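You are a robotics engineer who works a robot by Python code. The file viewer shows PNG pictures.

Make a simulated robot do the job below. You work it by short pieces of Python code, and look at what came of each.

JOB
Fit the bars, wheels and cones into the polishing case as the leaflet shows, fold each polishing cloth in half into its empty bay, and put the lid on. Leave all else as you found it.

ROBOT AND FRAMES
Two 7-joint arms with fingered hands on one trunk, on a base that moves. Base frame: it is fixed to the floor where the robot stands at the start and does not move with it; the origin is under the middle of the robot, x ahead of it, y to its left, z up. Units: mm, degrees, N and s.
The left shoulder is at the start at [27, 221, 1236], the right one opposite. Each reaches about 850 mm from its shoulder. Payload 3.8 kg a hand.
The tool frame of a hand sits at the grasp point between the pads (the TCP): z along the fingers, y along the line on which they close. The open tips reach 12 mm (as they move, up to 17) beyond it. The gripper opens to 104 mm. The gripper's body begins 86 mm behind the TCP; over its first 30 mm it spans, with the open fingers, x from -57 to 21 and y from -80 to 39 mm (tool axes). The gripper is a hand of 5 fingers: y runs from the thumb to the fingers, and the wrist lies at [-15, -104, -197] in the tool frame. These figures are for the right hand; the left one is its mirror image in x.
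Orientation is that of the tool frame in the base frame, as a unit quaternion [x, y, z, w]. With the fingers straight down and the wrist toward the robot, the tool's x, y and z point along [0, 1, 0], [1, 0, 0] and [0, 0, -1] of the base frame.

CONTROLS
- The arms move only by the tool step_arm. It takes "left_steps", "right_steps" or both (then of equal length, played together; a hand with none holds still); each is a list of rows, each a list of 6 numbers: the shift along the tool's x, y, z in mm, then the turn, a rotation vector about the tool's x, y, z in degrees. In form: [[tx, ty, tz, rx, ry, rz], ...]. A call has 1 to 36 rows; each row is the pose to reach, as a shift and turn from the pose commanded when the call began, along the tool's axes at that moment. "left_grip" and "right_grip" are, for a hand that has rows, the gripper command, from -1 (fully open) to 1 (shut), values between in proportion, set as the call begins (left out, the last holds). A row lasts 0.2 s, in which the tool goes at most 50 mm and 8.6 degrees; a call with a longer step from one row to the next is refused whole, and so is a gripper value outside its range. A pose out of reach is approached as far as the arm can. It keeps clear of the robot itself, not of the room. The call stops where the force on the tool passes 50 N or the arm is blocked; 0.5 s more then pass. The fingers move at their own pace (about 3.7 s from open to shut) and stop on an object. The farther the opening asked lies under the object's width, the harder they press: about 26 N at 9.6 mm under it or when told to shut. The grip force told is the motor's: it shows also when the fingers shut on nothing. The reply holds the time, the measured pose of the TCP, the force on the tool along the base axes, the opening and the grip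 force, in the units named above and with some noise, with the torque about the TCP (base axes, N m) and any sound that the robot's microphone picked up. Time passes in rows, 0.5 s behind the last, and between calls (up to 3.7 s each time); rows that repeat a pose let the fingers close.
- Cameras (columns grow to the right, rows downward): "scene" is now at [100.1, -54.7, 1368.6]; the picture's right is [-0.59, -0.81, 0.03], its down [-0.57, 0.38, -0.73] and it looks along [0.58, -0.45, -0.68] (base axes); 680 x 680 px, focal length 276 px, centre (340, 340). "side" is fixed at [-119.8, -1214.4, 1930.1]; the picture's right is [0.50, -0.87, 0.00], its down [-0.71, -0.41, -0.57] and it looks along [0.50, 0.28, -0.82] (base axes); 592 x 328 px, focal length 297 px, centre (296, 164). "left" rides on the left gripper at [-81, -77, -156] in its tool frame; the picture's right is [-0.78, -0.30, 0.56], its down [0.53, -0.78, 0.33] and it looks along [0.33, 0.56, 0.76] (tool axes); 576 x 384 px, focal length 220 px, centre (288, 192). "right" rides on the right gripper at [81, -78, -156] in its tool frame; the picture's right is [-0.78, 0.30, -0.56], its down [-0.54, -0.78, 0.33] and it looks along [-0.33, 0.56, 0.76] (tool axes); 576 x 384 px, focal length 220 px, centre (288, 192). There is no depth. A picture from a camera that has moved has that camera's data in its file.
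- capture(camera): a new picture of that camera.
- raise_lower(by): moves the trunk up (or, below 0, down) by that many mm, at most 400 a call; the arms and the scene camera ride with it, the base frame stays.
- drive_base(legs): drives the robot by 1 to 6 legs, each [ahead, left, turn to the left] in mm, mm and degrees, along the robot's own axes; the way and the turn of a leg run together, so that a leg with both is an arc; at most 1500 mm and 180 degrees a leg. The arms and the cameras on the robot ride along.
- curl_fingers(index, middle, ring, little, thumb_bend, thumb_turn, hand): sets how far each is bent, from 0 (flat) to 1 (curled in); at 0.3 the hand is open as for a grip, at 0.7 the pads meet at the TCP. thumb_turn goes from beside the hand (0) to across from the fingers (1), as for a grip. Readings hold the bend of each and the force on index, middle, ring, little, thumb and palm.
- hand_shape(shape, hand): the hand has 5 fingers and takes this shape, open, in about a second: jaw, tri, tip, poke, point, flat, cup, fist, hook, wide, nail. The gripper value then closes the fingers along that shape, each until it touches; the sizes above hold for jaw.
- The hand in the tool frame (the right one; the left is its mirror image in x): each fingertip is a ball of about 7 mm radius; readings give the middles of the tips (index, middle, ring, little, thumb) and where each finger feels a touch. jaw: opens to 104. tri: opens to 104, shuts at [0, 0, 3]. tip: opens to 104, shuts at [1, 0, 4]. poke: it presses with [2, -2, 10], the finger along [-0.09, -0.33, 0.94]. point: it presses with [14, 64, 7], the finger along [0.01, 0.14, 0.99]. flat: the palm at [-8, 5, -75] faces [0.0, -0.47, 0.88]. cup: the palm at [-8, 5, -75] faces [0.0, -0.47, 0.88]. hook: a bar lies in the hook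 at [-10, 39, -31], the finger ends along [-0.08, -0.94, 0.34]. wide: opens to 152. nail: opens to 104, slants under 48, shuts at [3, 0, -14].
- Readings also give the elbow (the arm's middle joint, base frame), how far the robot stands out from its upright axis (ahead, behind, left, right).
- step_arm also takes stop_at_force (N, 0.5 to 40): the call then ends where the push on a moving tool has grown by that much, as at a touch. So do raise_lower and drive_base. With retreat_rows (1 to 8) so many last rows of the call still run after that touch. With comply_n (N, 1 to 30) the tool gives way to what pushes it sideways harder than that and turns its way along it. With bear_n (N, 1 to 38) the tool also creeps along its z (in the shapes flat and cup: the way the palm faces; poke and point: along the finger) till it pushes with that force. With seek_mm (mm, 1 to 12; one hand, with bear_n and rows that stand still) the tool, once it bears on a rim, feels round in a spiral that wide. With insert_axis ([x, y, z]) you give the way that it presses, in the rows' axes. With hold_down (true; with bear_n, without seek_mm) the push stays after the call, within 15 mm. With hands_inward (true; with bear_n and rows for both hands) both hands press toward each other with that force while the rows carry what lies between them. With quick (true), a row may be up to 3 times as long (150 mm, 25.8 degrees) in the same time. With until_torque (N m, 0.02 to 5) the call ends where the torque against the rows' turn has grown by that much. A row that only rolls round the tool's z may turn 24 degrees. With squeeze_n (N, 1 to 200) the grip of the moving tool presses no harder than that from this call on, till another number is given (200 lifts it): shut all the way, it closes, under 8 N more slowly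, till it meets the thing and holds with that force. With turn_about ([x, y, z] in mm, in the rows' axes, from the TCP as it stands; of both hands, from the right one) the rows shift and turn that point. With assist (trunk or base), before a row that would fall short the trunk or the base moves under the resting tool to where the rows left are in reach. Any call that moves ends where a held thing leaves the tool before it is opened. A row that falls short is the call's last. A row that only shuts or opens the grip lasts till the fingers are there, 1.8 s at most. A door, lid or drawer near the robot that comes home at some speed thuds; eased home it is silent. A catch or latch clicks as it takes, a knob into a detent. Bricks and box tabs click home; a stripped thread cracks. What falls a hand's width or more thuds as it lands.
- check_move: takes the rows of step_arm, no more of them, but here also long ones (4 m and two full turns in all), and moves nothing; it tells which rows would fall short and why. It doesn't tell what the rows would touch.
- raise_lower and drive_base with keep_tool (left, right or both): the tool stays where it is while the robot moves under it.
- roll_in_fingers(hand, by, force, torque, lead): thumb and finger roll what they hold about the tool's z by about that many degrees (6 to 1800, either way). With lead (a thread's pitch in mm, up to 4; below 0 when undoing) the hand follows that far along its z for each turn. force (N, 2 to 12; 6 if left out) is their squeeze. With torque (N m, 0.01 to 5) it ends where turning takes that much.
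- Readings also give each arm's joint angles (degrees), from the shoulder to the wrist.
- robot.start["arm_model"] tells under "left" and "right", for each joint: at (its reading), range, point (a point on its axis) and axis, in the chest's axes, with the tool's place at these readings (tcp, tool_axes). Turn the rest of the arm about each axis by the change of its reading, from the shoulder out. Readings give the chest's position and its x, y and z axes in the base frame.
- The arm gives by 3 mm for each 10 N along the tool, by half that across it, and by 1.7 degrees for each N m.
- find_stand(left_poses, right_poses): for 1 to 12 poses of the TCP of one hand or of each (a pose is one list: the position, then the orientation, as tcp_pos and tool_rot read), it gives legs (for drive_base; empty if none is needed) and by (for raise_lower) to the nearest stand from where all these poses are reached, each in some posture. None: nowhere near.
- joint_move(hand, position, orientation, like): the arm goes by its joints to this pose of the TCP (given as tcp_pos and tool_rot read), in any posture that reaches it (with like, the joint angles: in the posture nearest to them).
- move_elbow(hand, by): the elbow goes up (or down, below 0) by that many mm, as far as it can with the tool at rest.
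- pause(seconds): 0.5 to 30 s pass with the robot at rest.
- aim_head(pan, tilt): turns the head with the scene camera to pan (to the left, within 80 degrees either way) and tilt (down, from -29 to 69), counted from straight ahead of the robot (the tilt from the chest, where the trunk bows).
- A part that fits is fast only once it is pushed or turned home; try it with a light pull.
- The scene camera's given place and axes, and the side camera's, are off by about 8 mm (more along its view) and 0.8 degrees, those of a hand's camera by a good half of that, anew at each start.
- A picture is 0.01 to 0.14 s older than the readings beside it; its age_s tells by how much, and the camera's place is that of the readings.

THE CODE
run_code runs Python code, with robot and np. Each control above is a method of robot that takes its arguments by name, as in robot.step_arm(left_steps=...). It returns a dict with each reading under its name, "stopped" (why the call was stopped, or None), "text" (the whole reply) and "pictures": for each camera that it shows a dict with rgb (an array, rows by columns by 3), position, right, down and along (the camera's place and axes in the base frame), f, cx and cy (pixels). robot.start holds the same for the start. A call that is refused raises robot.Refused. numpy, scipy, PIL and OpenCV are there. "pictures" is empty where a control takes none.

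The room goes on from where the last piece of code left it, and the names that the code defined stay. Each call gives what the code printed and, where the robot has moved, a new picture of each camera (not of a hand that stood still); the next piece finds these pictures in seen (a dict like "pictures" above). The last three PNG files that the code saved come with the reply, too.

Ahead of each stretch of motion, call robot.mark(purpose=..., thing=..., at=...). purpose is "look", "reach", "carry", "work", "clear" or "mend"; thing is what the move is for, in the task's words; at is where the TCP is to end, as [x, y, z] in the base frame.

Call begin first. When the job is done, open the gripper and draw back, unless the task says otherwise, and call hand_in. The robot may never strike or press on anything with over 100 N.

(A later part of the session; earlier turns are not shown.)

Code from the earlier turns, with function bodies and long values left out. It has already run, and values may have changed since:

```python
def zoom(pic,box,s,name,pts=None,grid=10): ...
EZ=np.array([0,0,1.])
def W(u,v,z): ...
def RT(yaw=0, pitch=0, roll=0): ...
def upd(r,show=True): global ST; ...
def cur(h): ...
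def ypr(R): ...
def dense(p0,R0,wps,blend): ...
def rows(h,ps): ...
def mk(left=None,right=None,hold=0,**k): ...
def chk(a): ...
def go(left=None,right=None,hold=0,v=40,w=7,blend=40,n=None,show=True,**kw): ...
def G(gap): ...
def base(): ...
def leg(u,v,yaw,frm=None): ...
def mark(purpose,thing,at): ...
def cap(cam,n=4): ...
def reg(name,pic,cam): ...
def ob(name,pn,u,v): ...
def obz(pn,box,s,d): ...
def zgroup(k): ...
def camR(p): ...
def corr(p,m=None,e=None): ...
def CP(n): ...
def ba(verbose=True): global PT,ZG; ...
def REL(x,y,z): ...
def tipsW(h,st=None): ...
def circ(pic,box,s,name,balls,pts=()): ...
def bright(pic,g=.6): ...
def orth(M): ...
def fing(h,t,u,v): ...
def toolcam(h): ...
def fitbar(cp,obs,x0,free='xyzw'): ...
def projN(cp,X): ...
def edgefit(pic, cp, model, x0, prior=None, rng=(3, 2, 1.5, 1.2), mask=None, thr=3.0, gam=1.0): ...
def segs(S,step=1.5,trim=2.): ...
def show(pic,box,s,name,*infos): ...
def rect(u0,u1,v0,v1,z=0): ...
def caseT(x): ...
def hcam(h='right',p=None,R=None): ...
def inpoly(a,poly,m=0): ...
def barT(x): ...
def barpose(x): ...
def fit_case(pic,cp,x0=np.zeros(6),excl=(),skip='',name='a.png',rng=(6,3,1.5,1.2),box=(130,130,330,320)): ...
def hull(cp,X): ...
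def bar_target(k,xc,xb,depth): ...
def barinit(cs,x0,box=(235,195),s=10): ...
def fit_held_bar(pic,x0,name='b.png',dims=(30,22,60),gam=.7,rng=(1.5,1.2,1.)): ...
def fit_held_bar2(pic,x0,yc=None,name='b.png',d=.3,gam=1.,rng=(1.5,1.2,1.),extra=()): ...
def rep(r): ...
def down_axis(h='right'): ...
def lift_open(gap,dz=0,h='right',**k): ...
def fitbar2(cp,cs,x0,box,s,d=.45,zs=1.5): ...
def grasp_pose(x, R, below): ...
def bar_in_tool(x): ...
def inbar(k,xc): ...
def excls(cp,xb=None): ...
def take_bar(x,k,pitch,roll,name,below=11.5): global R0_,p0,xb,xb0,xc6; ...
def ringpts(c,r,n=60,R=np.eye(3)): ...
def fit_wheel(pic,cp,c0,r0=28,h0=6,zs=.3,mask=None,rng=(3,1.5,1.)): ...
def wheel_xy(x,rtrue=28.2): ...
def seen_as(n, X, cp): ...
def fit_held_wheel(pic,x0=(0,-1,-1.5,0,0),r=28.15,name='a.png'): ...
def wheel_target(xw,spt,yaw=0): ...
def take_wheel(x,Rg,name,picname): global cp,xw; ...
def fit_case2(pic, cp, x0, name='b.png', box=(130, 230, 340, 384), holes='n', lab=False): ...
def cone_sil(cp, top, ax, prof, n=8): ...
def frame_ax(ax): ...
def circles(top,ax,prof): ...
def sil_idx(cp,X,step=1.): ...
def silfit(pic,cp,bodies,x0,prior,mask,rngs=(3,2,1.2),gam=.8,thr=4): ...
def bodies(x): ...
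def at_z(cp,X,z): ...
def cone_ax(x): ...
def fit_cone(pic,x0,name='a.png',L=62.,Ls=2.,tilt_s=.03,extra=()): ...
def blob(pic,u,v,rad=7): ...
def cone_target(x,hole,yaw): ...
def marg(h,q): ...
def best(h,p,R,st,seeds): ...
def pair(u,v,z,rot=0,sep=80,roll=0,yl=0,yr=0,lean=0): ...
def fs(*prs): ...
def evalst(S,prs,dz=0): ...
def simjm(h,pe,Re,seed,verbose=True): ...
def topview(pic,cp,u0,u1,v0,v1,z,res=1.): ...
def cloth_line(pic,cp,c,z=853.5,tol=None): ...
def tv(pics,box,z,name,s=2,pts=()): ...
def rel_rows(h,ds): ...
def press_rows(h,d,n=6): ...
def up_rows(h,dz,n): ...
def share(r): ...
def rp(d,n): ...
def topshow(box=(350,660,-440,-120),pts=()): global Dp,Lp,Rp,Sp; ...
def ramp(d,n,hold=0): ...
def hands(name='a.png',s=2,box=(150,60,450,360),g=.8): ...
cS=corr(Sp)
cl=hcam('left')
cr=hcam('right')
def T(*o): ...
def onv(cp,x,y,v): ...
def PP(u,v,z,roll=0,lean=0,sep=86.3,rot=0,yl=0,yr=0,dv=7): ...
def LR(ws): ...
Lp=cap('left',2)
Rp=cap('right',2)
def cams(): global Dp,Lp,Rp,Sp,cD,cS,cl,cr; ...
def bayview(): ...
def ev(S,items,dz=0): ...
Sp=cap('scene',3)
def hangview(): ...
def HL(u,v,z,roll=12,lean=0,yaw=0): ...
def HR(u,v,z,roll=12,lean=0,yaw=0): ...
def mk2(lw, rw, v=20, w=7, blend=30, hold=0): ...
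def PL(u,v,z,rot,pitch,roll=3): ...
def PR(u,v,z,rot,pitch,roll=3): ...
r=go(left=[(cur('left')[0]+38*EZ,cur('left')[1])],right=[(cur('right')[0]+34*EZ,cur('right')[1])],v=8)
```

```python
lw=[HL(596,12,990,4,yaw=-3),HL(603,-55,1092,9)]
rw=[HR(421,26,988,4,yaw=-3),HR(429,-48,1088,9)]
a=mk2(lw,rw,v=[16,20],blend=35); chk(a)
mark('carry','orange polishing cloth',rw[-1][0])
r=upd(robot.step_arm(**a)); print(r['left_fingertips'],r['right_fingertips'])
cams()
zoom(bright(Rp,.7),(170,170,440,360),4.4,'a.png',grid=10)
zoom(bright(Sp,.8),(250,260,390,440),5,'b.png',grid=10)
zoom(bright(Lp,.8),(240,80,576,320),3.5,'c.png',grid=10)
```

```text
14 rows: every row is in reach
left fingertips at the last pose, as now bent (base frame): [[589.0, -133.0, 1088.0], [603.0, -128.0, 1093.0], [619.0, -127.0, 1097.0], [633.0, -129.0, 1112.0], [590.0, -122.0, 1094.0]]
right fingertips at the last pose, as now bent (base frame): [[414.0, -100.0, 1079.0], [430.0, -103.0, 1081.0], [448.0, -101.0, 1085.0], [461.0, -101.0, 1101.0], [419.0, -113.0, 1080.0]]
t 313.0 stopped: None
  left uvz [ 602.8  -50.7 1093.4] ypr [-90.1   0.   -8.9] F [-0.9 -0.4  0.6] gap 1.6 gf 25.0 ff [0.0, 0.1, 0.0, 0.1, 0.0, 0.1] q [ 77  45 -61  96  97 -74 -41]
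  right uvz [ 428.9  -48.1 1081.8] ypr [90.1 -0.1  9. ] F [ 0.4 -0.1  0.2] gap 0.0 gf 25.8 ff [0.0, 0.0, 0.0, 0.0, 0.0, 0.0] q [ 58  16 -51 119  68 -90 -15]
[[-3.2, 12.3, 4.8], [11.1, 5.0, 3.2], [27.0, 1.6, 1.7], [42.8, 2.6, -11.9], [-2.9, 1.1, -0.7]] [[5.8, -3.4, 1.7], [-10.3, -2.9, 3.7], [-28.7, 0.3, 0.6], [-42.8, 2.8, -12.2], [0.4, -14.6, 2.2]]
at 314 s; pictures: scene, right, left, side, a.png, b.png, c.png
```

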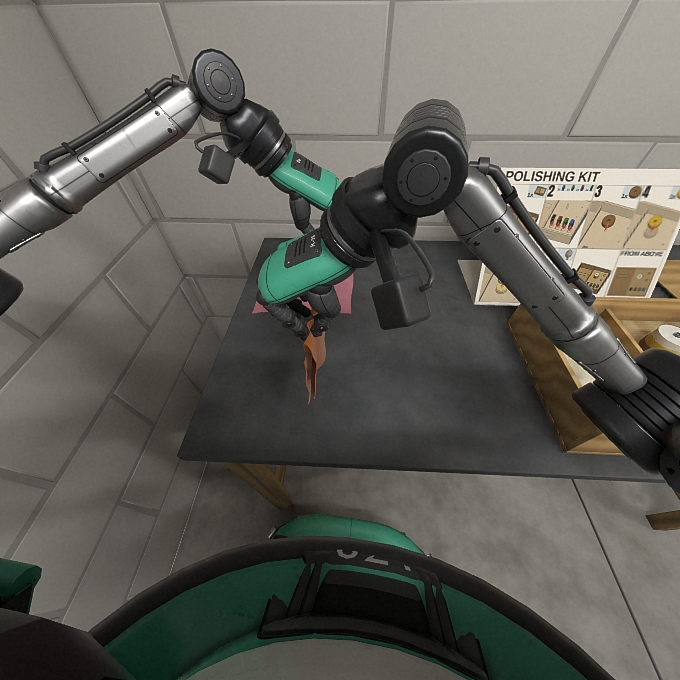

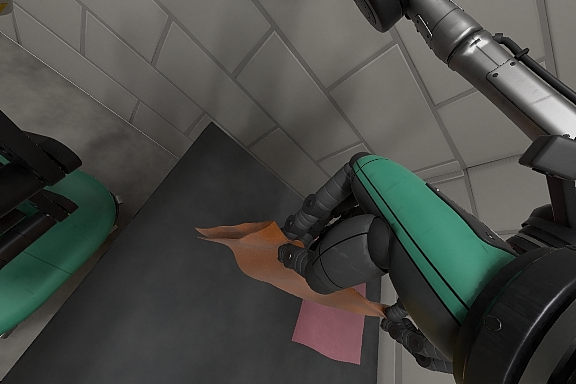

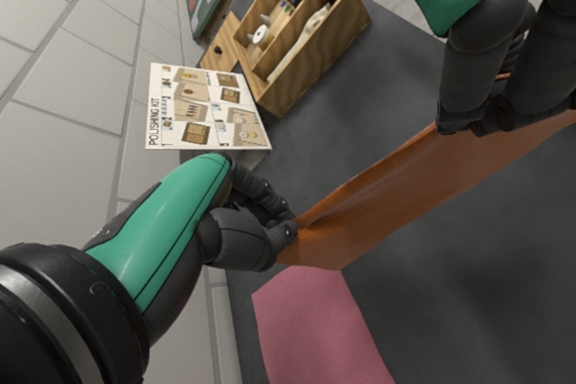

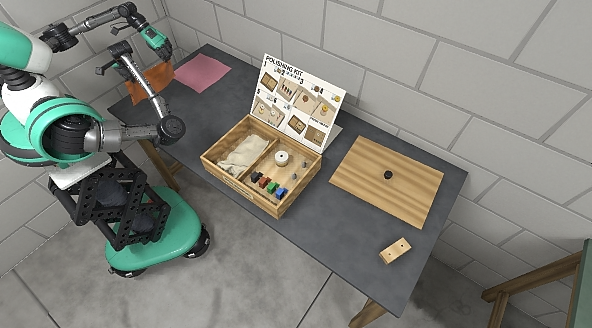

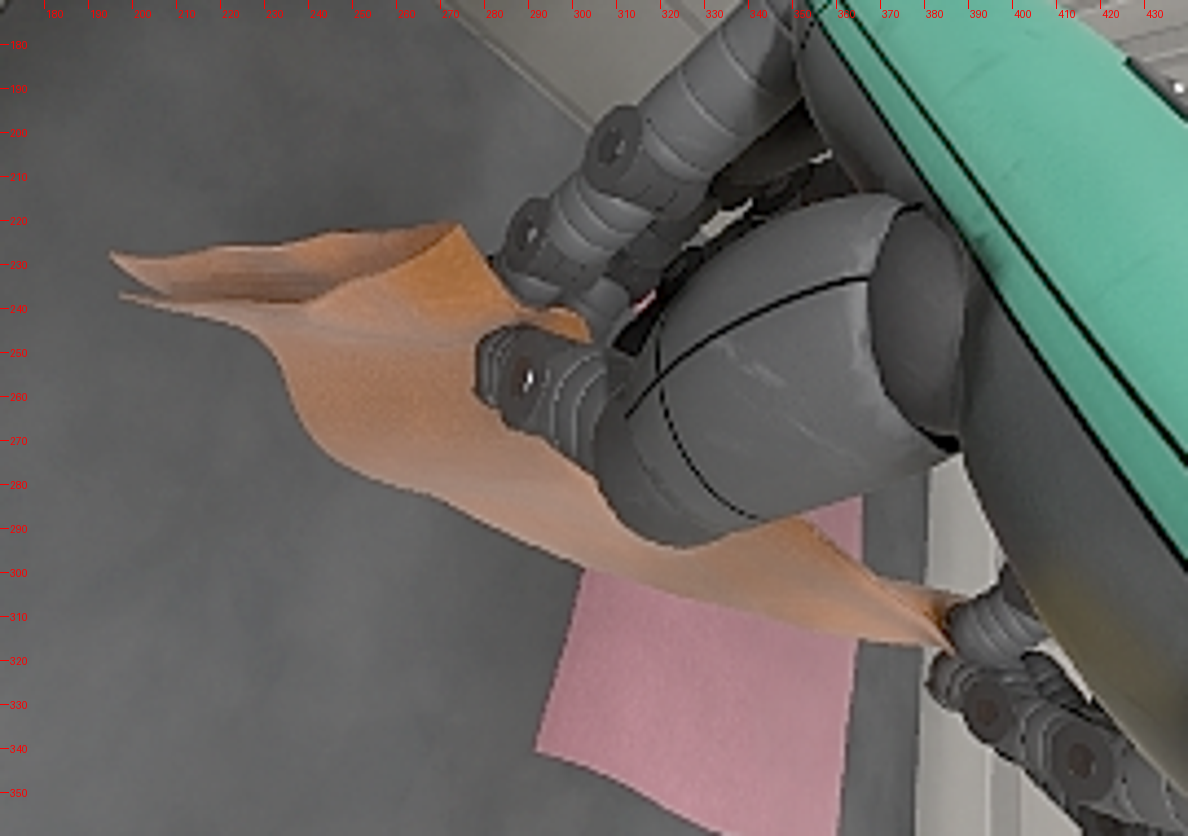

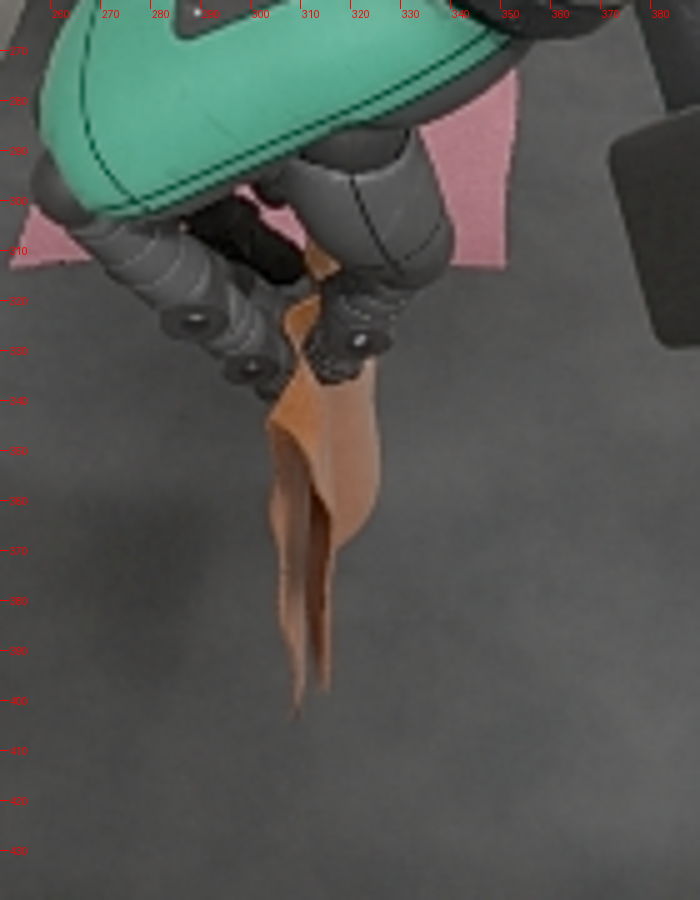

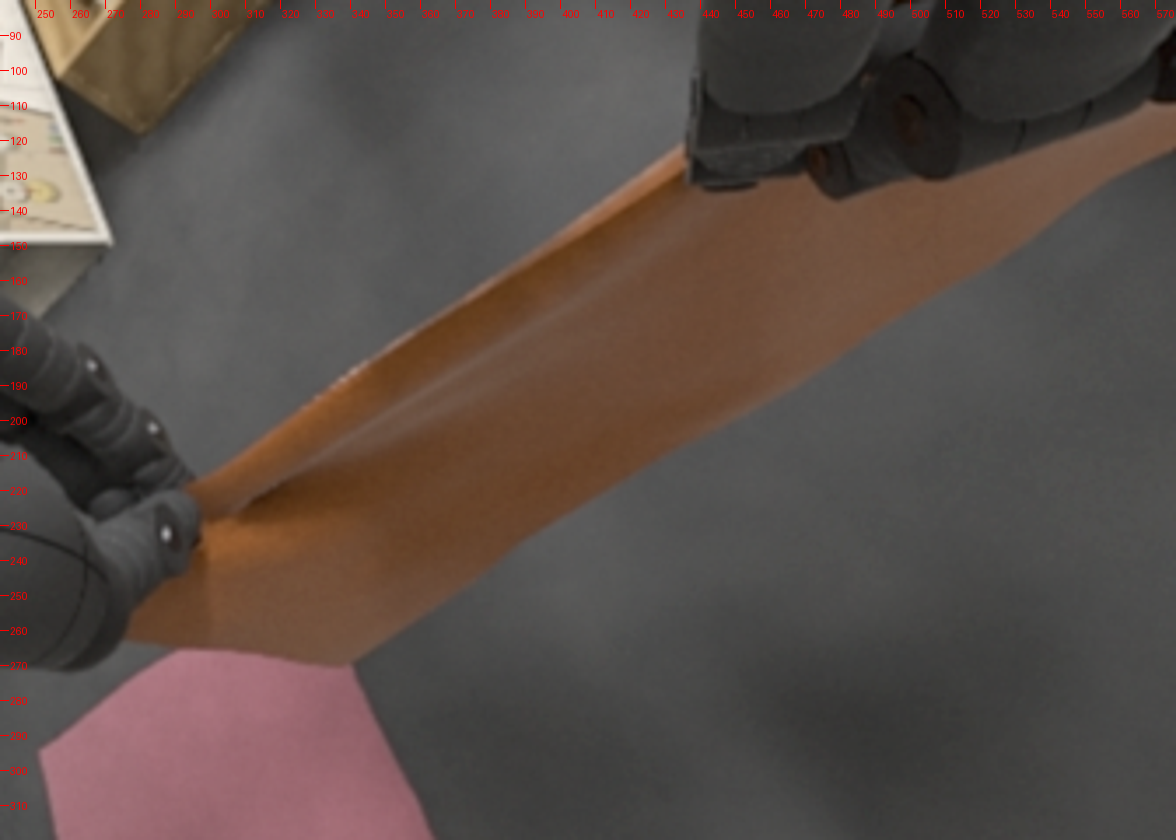

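```python
print('near left flap'); T((cS,309,404),(cr,194.8,227.7))
print('near right flap'); T((cS,314.8,398.5),(cr,197,237))
print('near crest'); T((cS,304,344),(cr,274,221))
mark('carry','orange polishing cloth',W(435,-400,1085))
r=upd(robot.drive_base(legs=[leg(80,-460,-5.3)])); print(base())
cams()
zoom(bright(cap('side',8),.8),(165,85,295,200),8,'a.png',grid=10)
zoom(bright(Sp,.8),(250,250,490,450),4.5,'b.png',grid=10)
zoom(bright(Lp,.8),(240,20,576,320),3.5,'c.png',grid=10)
```

```text
near left flap
[382.9 -47.7 969.4] [0.3, 0.3]
near right flap
[389.3 -56.5 974.5] [0.2, 0.2]
near crest
[ 400.7  -51.3 1093.8] [1.6, 1.6]
t 316.9 stopped: None
  left uvz [ 592.1 -406.3 1093.3] ypr [-90.5   0.3  -8.9] F [-0.1 -0.   0.2] gap 1.6 gf 25.3 ff [0.1, 0.0, 0.0, 0.1, 0.0, 0.0] q [ 77  46 -61  96  97 -74 -42]
  right uvz [ 418.8 -401.9 1081.9] ypr [89.7 -0.   8.9] F [0.1 0.  0.3] gap 0.0 gf 25.0 ff [0.1, 0.0, 0.1, 0.0, 0.1, 0.0] q [ 58  16 -51 119  68 -90 -15]
[  76.6 -457.3   -5.5]
at 318 s; pictures: scene, right, left, side, a.png, b.png, c.png
```

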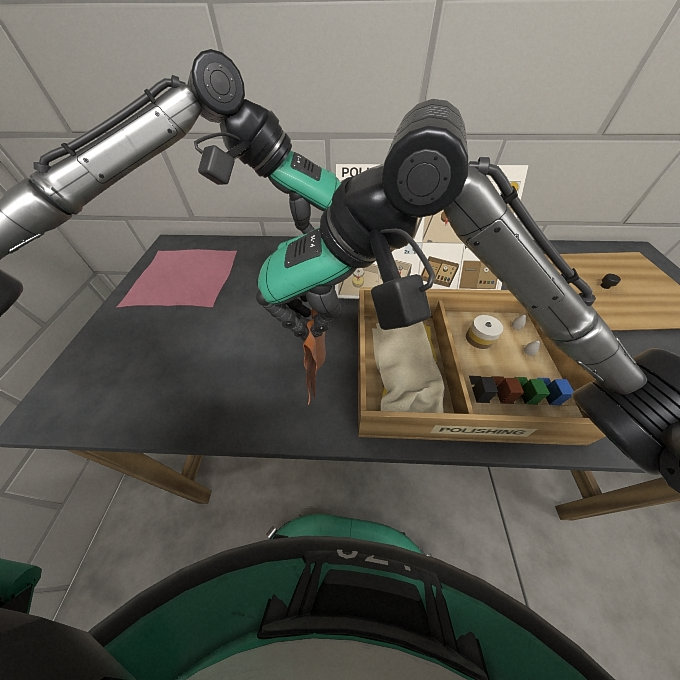

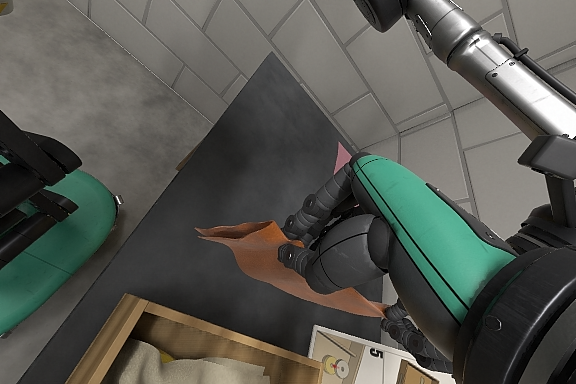

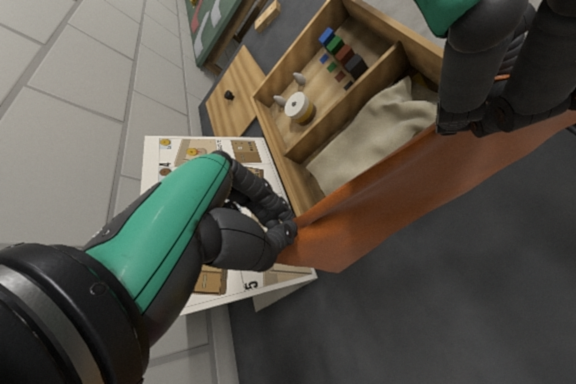

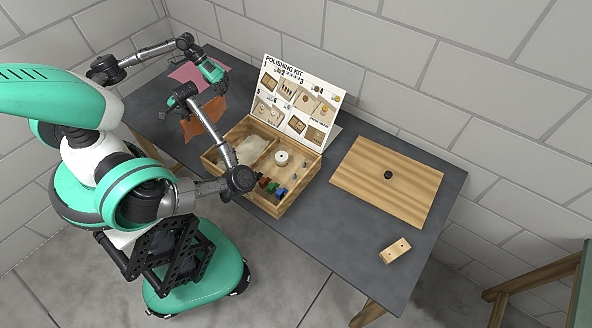

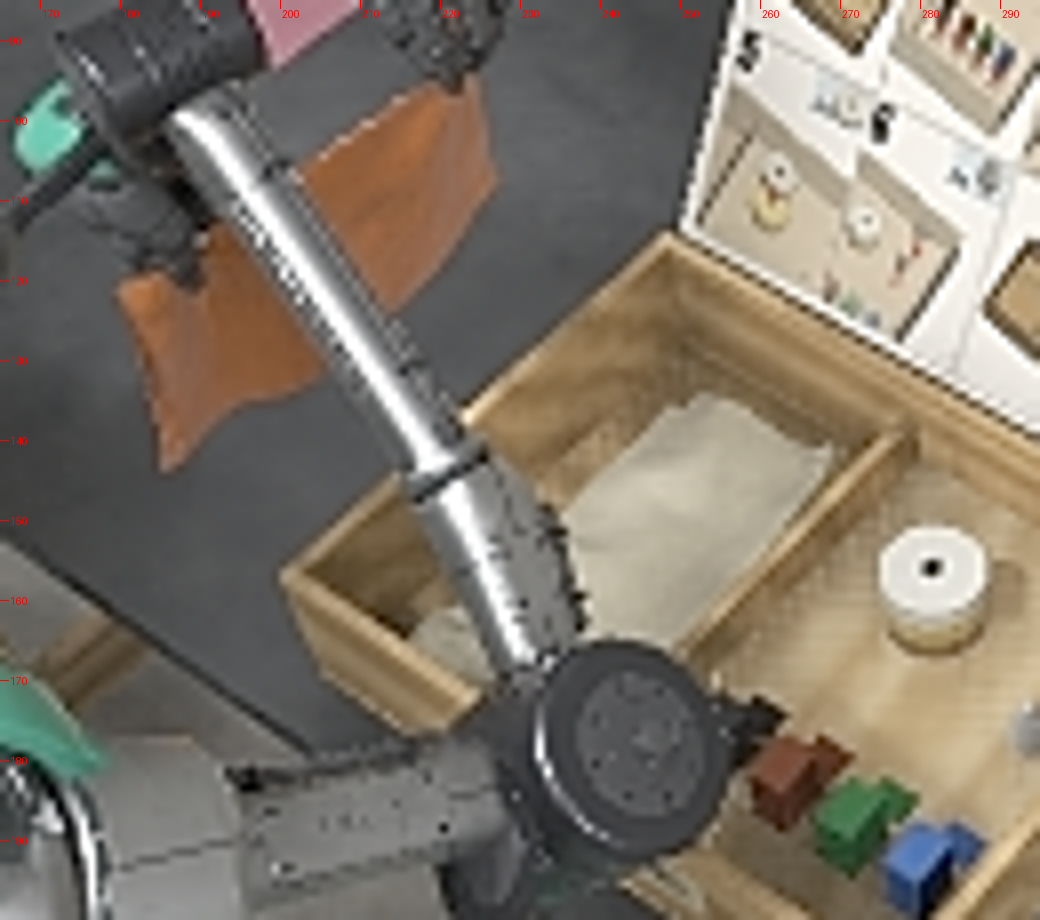

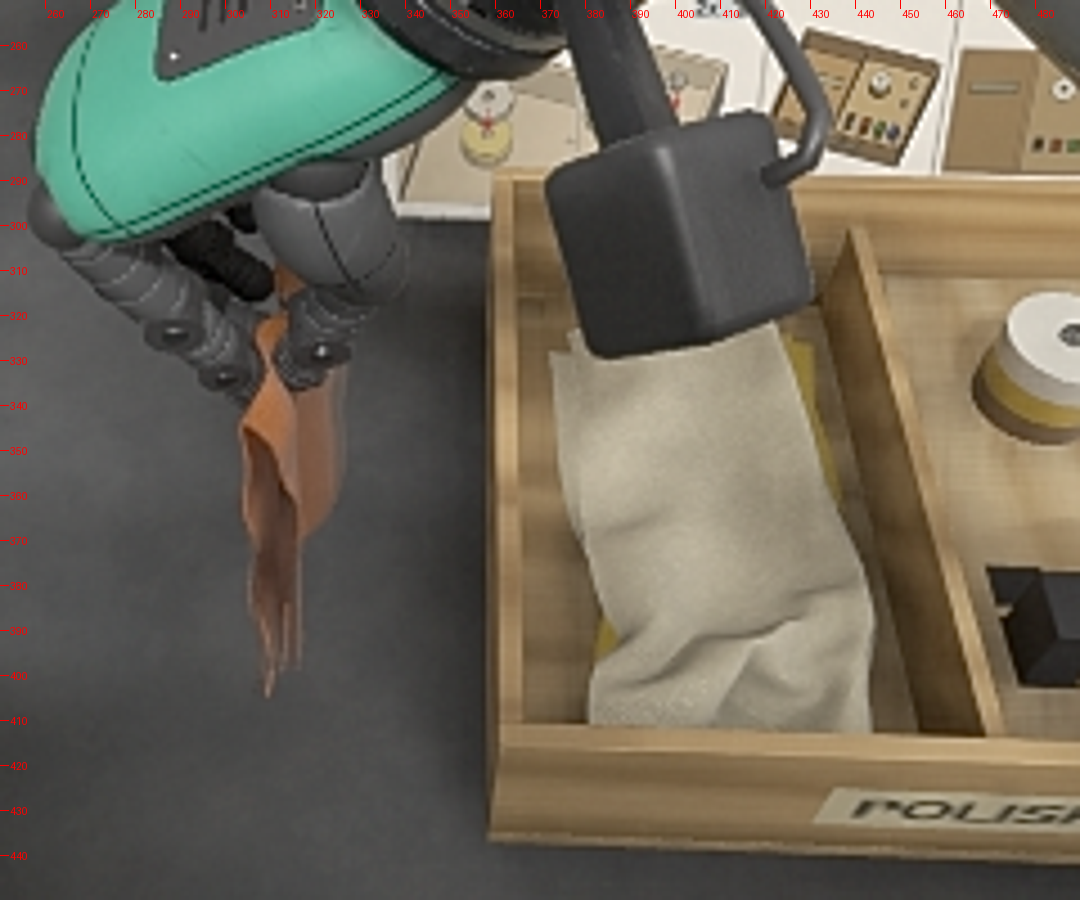

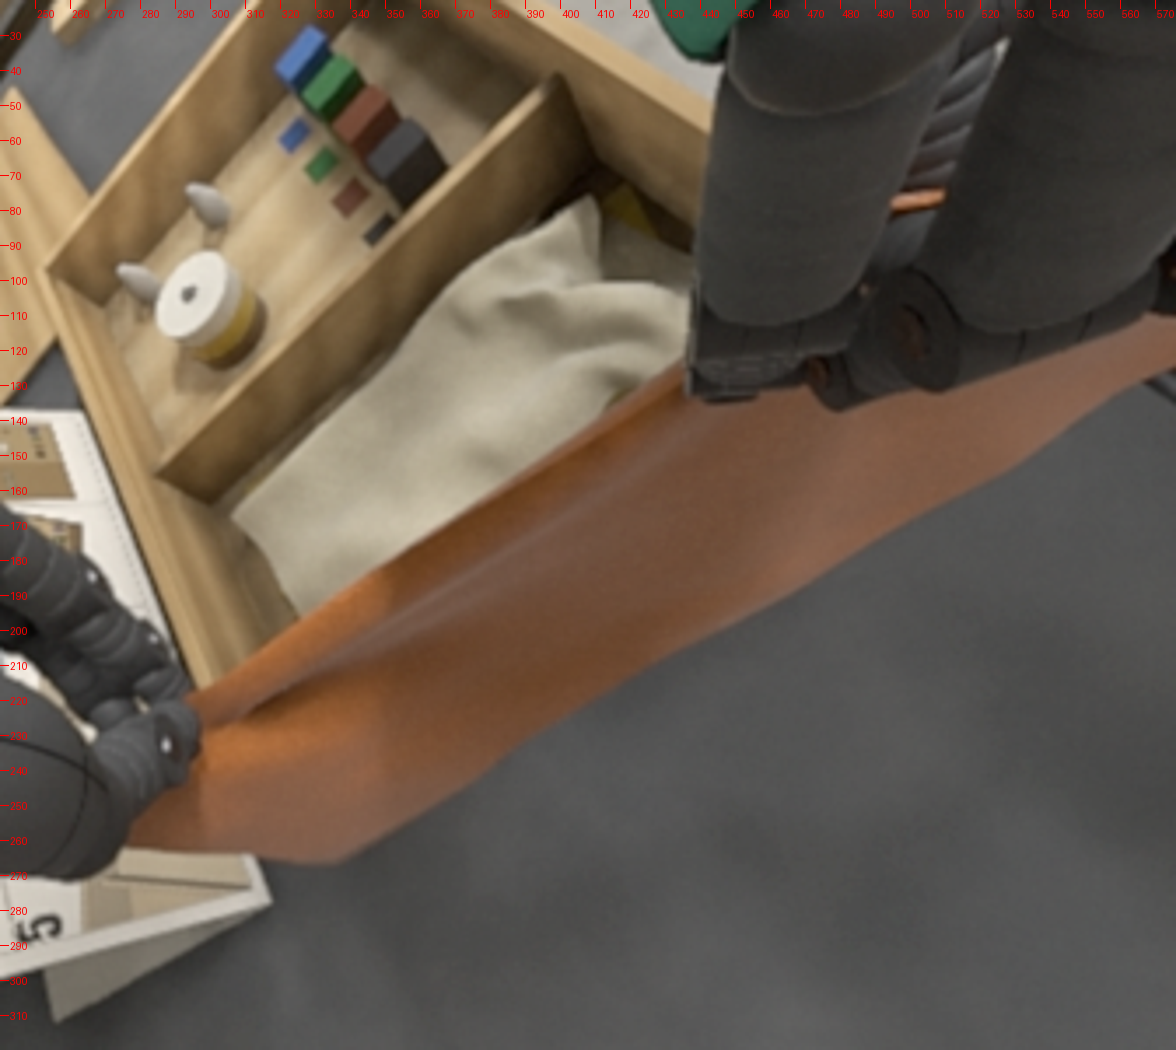

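```python
def lay(ul,ur,yl,yr,pts,dzl=0,roll=15):
    lw=[HL(ul,v+yl,z+dzl,roll) for v,z in pts]; rw=[HR(ur,v+yr,z,min(roll,13)) for v,z in pts]
    return lw,rw
lw,rw=lay(608,435.5,6,9,[(-503,1088),(-513,992),(-532,968),(-582,938),(-627,913)],dzl=0)
lw[-1]=HL(608,-620,907,15)
a=mk2(lw,rw,v=[20,15,12,12,11],blend=28); chk(a)
mark('carry','orange polishing cloth',rw[-1][0])
r=upd(robot.step_arm(**a))
def bayview():
    cams()
    zoom(bright(Sp,.7),(340,250,540,460),4.5,'c.png',grid=0)
    zoom(bright(Lp,.7),(200,40,576,350),3,'a.png',grid=0); zoom(bright(Rp,.7),(130,130,450,384),3.5,'b.png',grid=0)
bayview()
```

```text
26 rows: every row is in reach
left fingertips at the last pose, as now bent (base frame): [[529.0, -695.0, 903.0], [542.0, -690.0, 908.0], [558.0, -689.0, 915.0], [569.0, -691.0, 931.0], [528.0, -684.0, 909.0]]
right fingertips at the last pose, as now bent (base frame): [[355.0, -667.0, 904.0], [370.0, -669.0, 907.0], [388.0, -668.0, 913.0], [400.0, -668.0, 929.0], [359.0, -680.0, 906.0]]
t 323.7 stopped: None
  left uvz [ 608.2 -616.9  907.7] ypr [-90.1   0.1 -15.3] F [0.5 0.2 0.6] gap 1.6 gf 24.9 ff [0.0, 0.6, 0.1, 0.0, 0.0, 0.0] q [ 68  12 -77  71  72 -50 -36]
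  right uvz [ 435.8 -619.1  907. ] ypr [89.9 -0.2 12.9] F [-0.4  0.2  0.7] gap 0.0 gf 25.3 ff [0.0, 0.0, 0.1, 0.0, 0.0, 0.0] q [ 24  56 -38 122  78 -64 -57]
  extra {'left_touch': [None, [7.4, 29.2, -12.8], None, None, None]}
at 324 s; pictures: scene, right, left, side, c.png, a.png, b.png
```

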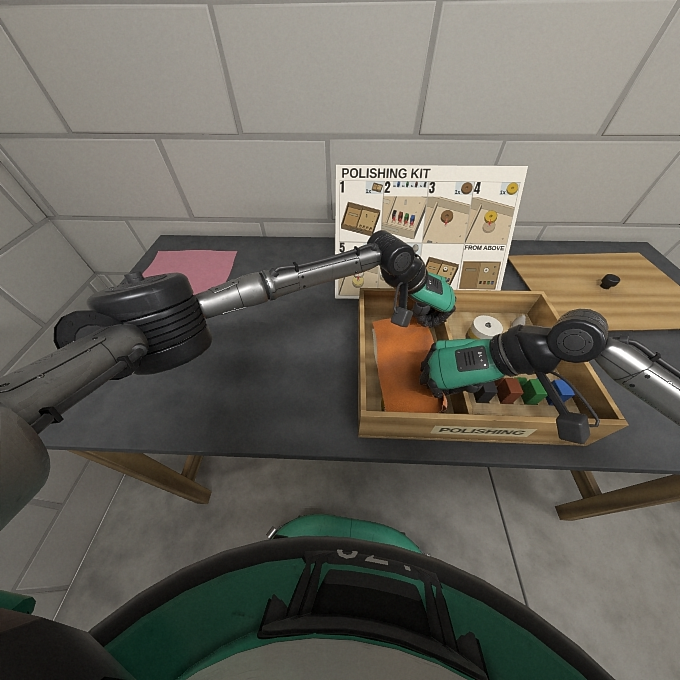

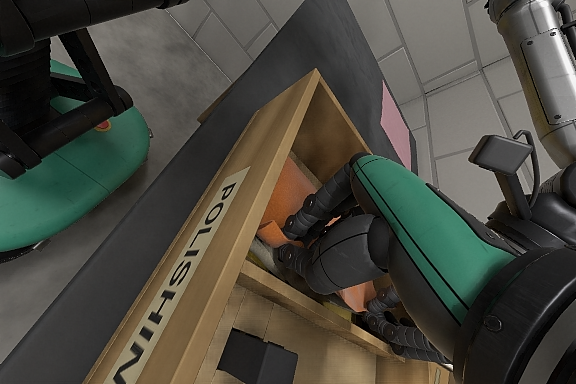

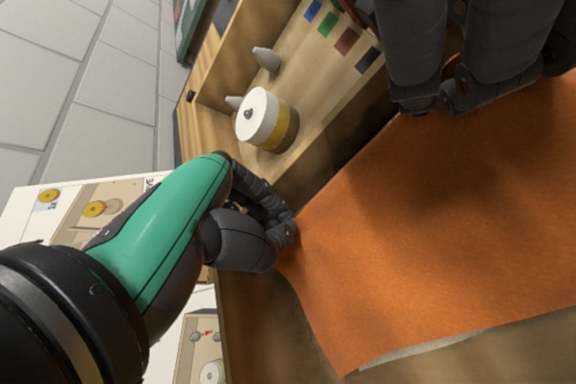

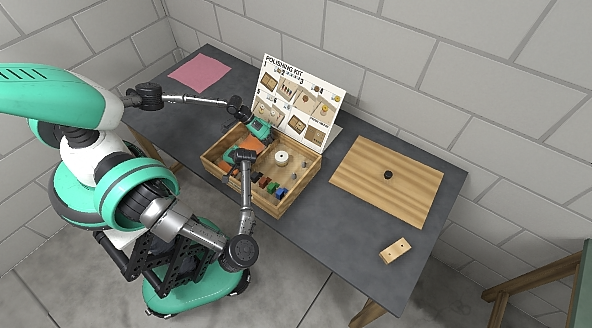

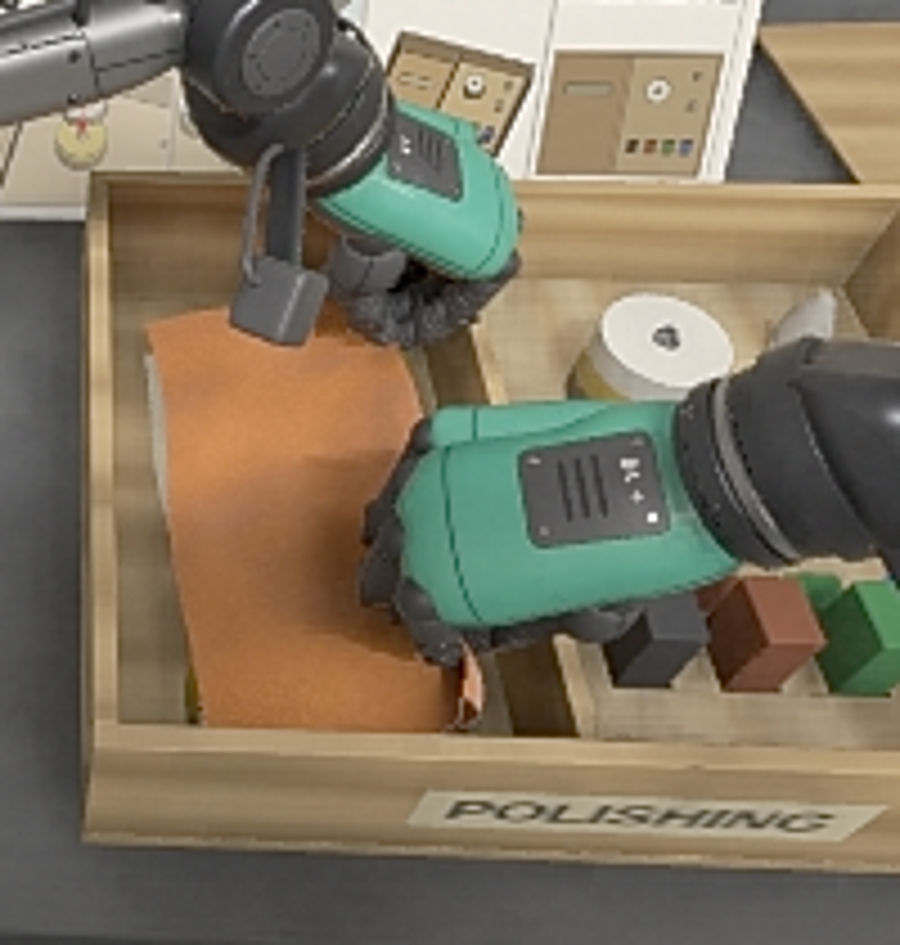

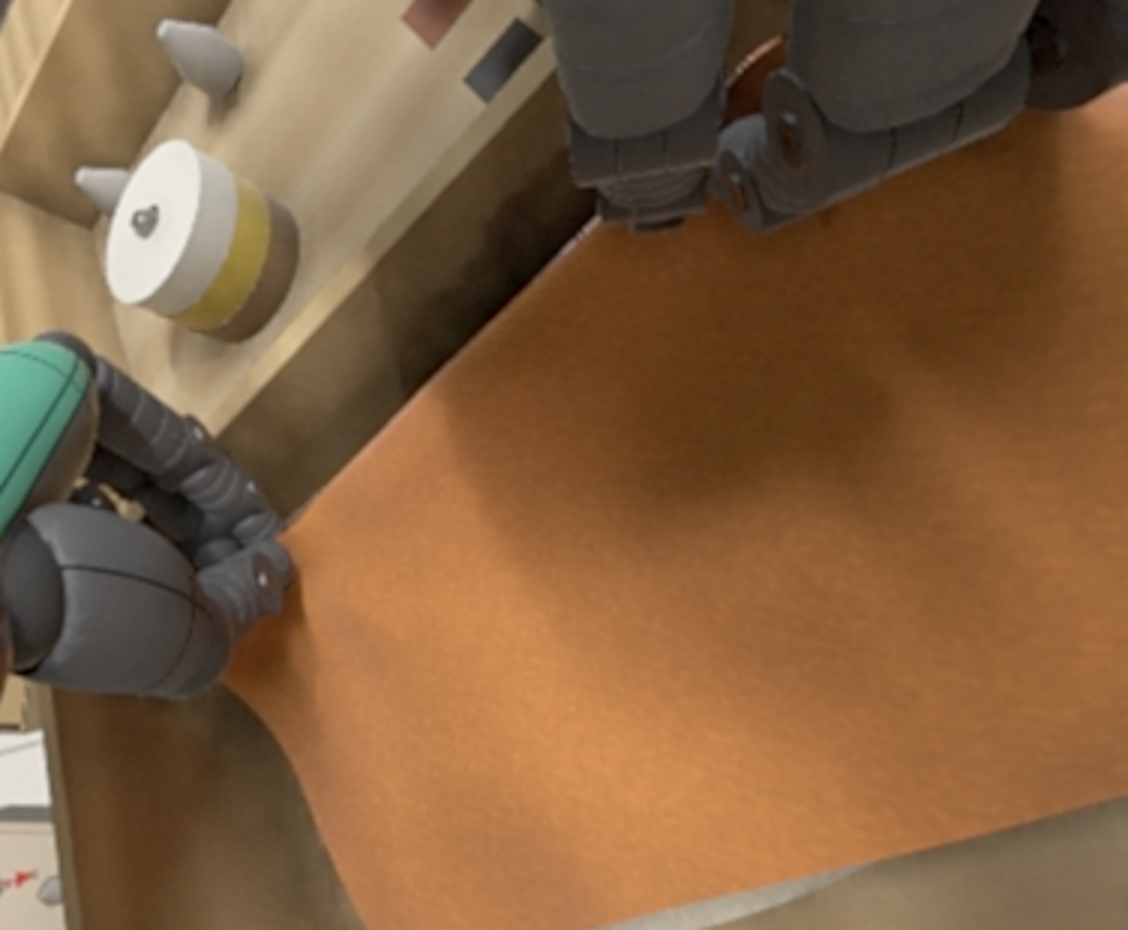

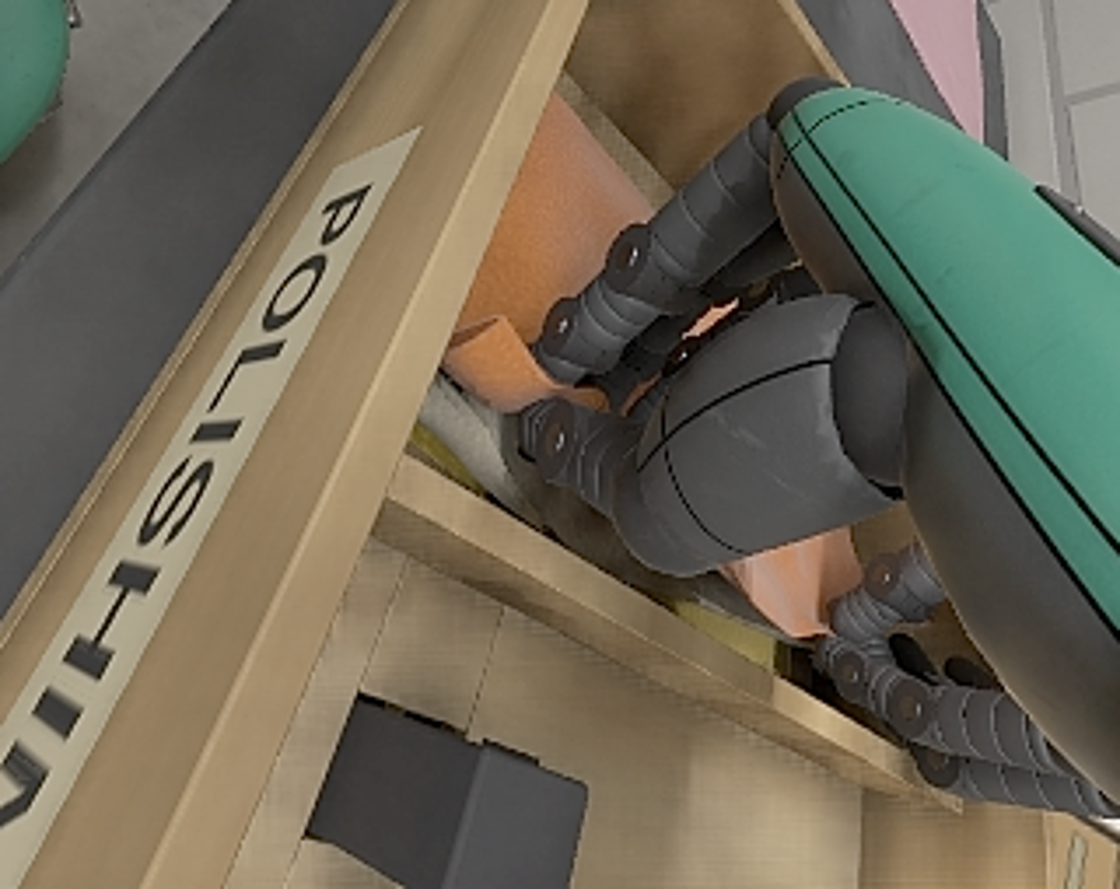

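```python
mark('clear','orange polishing cloth',W(436,-608,960))
lw=[HL(608,-615,909,15),HL(608,-610,920,15),HL(606,-603,962,15)]
rw=[HR(436,-618,914,13),HR(436,-615,925,13),HR(436,-610,965,13)]
a=mk2(lw,rw,v=[3,6,14],blend=6); chk(a)
r=upd(robot.step_arm(**a,left_grip=G(30),right_grip=G(30)))
cams(); zoom(bright(Lp,.7),(200,40,576,350),3,'a.png',grid=0); zoom(bright(Rp,.7),(130,130,450,384),3.5,'b.png',grid=0)
DL=(W(736,82,866),RT(-30,4,0)); DR=(W(736,-50,860),RT(30,4,0)); EL=(W(490,82,866),RT(-30,4,0)); ER=(W(490,-50,860),RT(30,4,0))
Pk=pair(572,17,863,rot=1,sep=88,roll=3)
ev((120,-60,-5.3),[('d0','left',DL),('d0','right',DR),('d1','left',EL),('d1','right',ER),('pinch','left',Pk[0]),('pinch','right',Pk[1])])
```

```text
8 rows: every row is in reach
left fingertips at the last pose, as now bent (base frame): [[529.0, -678.0, 958.0], [542.0, -673.0, 964.0], [558.0, -671.0, 970.0], [570.0, -674.0, 986.0], [528.0, -667.0, 964.0]]
right fingertips at the last pose, as now bent (base frame): [[356.0, -659.0, 956.0], [372.0, -660.0, 959.0], [389.0, -659.0, 965.0], [401.0, -659.0, 981.0], [360.0, -671.0, 958.0]]
t 325.7 stopped: None
  left uvz [ 606.  -599.7  963.9] ypr [-90.1  -0.3 -14.8] F [ 0.2 -0.1  0.6] gap 31.6 gf 0.0 ff [0.0, 0.1, 0.0, 0.0, 0.1, 0.1] q [ 72  16 -74  78  73 -56 -33]
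  right uvz [ 435.8 -610.1  959.5] ypr [89.9 -0.2 12.9] F [-0.5 -0.1  0.3] gap 31.6 gf 0.1 ff [0.0, 0.0, 0.1, 0.1, 0.0, 0.0] q [ 30  56 -36 126  81 -70 -51]
stand (120, -60, -5.3) 0
   d0 left [ 47  42 -52  82  54 -47   6] 0.0 0.0 elbow [ 358.  319. 1081.]
   d0 right [ 58   6 -62  58  41 -48  12] 0.0 0.0 elbow [ 372. -309. 1077.]
   d1 left [  3  70 -35 136  24 -49  42] 0.0 0.0 elbow [ 215.  422. 1118.]
   d1 right [ 23  26 -58 120  11 -71  31] 0.0 0.0 elbow [ 224. -395.  983.]
   pinch left [ 58  39 -65  76  94 -61 -62] 0.0 0.0 elbow [ 388.  299. 1104.]
   pinch right [ 50  20 -72  99  65 -62 -30] 0.0 0.0 elbow [ 330. -376. 1046.]
at 326 s; pictures: scene, right, left, side, a.png, b.png
```

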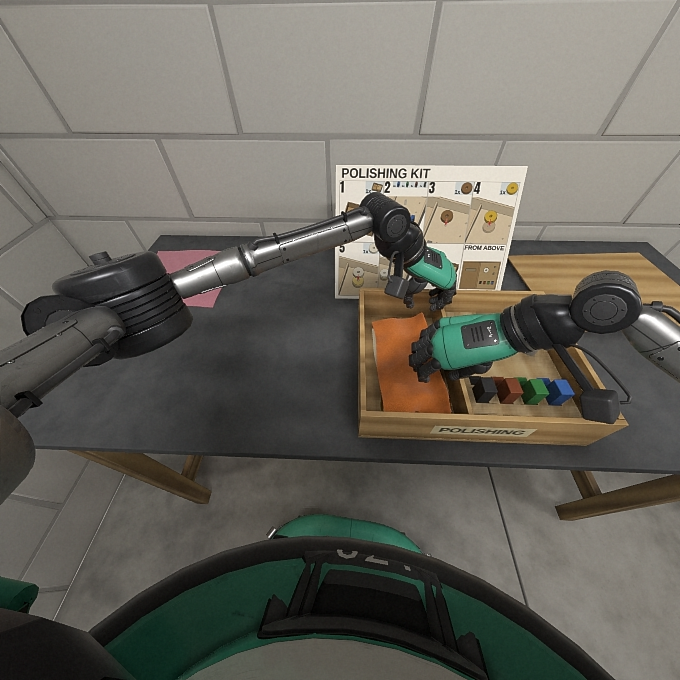

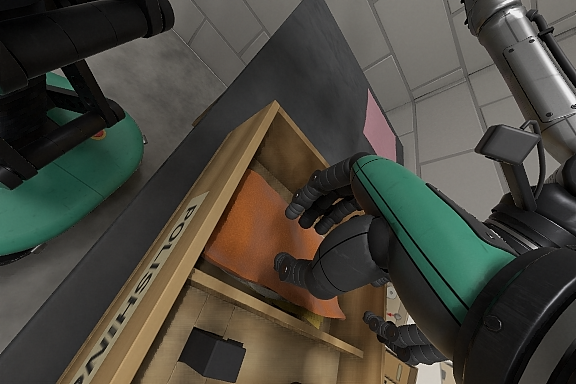

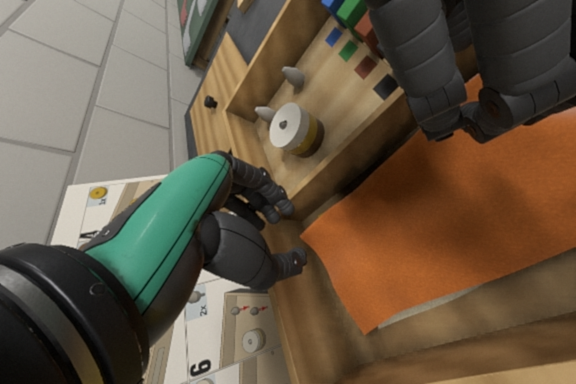

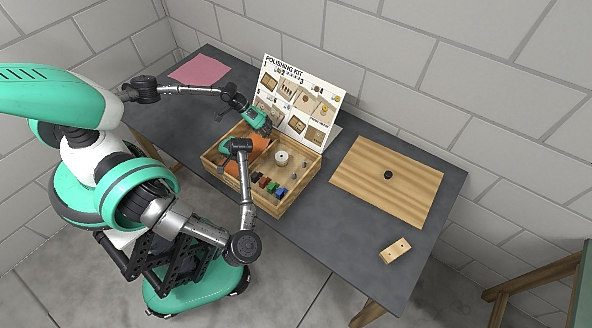

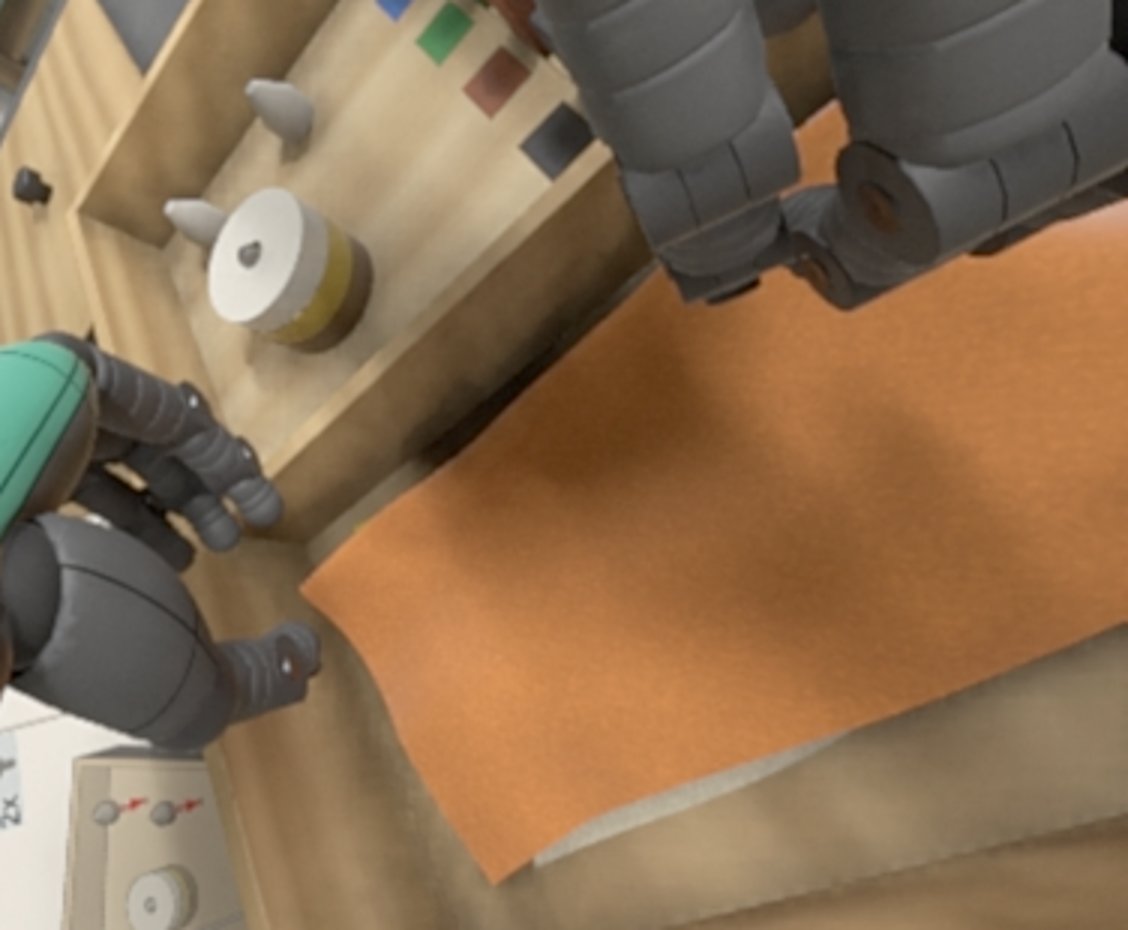

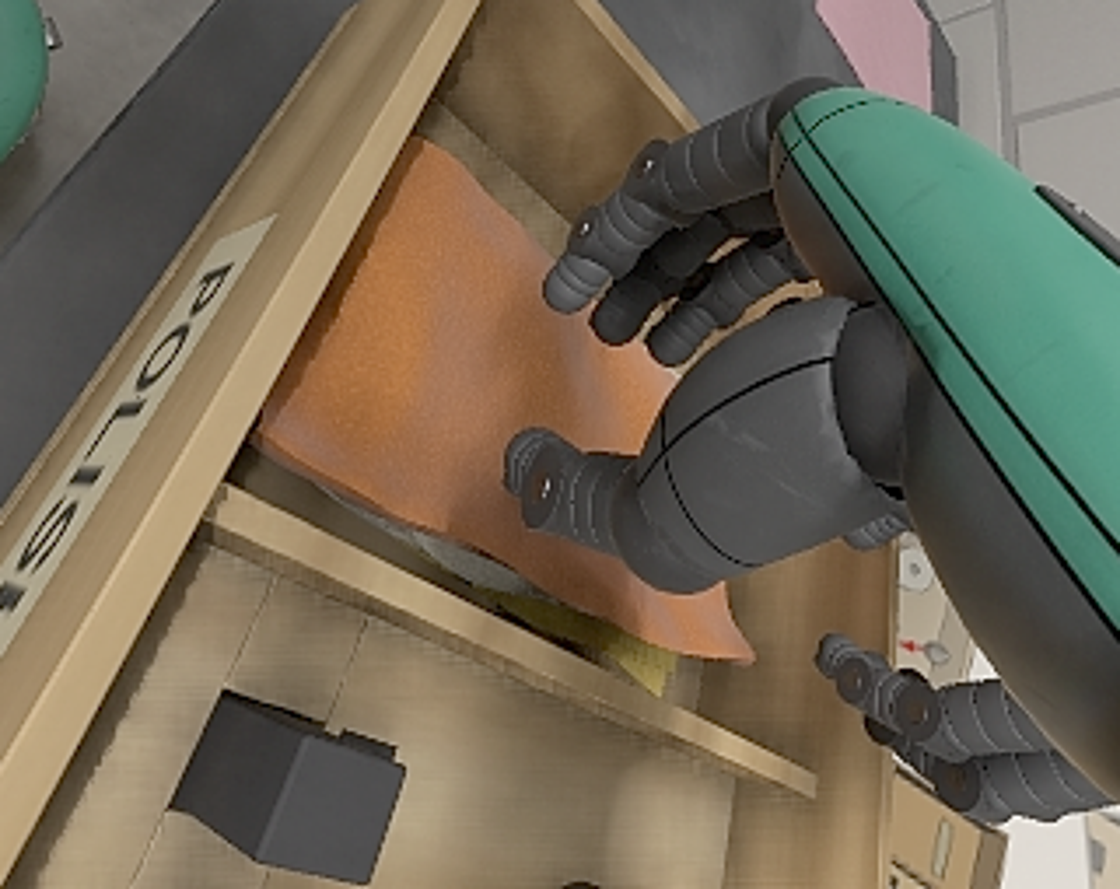

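```python
print('orange far right corner'); T((cl,200+302/3,40+590/3),(cr,130+753/3.5,130+660/3.5))
lw=[(W(603,-575,1000),RT(-84,0,10)),(W(600,-440,1000),RT(-60,2,4)),(W(600,-290,985),RT(-30,4,0))]
rw=[(W(436,-605,1000),RT(86,0,-10)),(W(470,-560,1000),RT(62,2,-4)),(W(600,-432,985),RT(30,4,0))]
print(ypr(cur('left')[1]),ypr(lw[0][1]),ypr(cur('right')[1]),ypr(rw[0][1]))
a=mk2(lw,rw,v=[25,36,36],w=7,blend=50); r=chk(a)
mark('reach','pink polishing cloth',W(736,-50,862))
if 'every row is in reach' in r['text']:
    r=upd(robot.step_arm(**a,left_grip=G(56),right_grip=G(56)))
    r=upd(robot.drive_base(legs=[leg(120,-85,-5.3)])); print(base())
    cams(); tv([(bright(Sp,.8),cS),(bright(Lp,.8),cl),(bright(Rp,.8),cr)],(620,980,-150,190),853.5,'a.png',s=1.6)
```

```text
orange far right corner
[ 655.3 -625.3  890.4] [2.8, 2.8]
[-90.1  -0.3 -14.8] [-84.  -0. -10.] [89.9 -0.2 12.9] [86. -0. 10.]
13 rows: every row is in reach
left fingertips at the last pose, as now bent (base frame): [[575.0, -376.0, 981.0], [586.0, -363.0, 981.0], [595.0, -349.0, 985.0], [606.0, -338.0, 997.0], [543.0, -344.0, 979.0]]
right fingertips at the last pose, as now bent (base frame): [[563.0, -483.0, 984.0], [569.0, -499.0, 984.0], [577.0, -514.0, 988.0], [583.0, -528.0, 1001.0], [524.0, -507.0, 983.0]]
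t 328.9 stopped: None
  left uvz [ 599.  -290.5  983.8] ypr [-29.8   4.2   0.1] F [ 0.4 -0.4  0.8] gap 55.1 gf 0.0 ff [0.1, 0.2, 0.0, 0.1, 0.0, 0.0] q [ 60  69 -64 115  62 -51  24]
  right uvz [ 598.8 -430.5  986.4] ypr [30.3  4.2 -0. ] F [-0.5  0.5  0.6] gap 55.6 gf 0.1 ff [0.1, 0.0, 0.0, 0.0, 0.0, 0.1] q [ 51  11 -52  95  31 -76  22]
t 331.8 stopped: None
  left uvz [641.1  85.5 984. ] ypr [-29.4   4.    0.1] F [ 0.  -0.4  1. ] gap 55.1 gf 0.0 ff [0.0, 0.0, 0.0, 0.0, 0.0, 0.0] q [ 60  69 -64 115  62 -51  24]
  right uvz [642.  -54.8 986.8] ypr [30.7  4.4 -0.1] F [-0.4 -0.   0.4] gap 55.6 gf 0.1 ff [0.0, 0.0, 0.0, 0.0, 0.0, 0.1] q [ 51  11 -52  95  31 -76  22]
[120.  -86.4  -5.4]
at 332 s; pictures: scene, right, left, side, a.png
```

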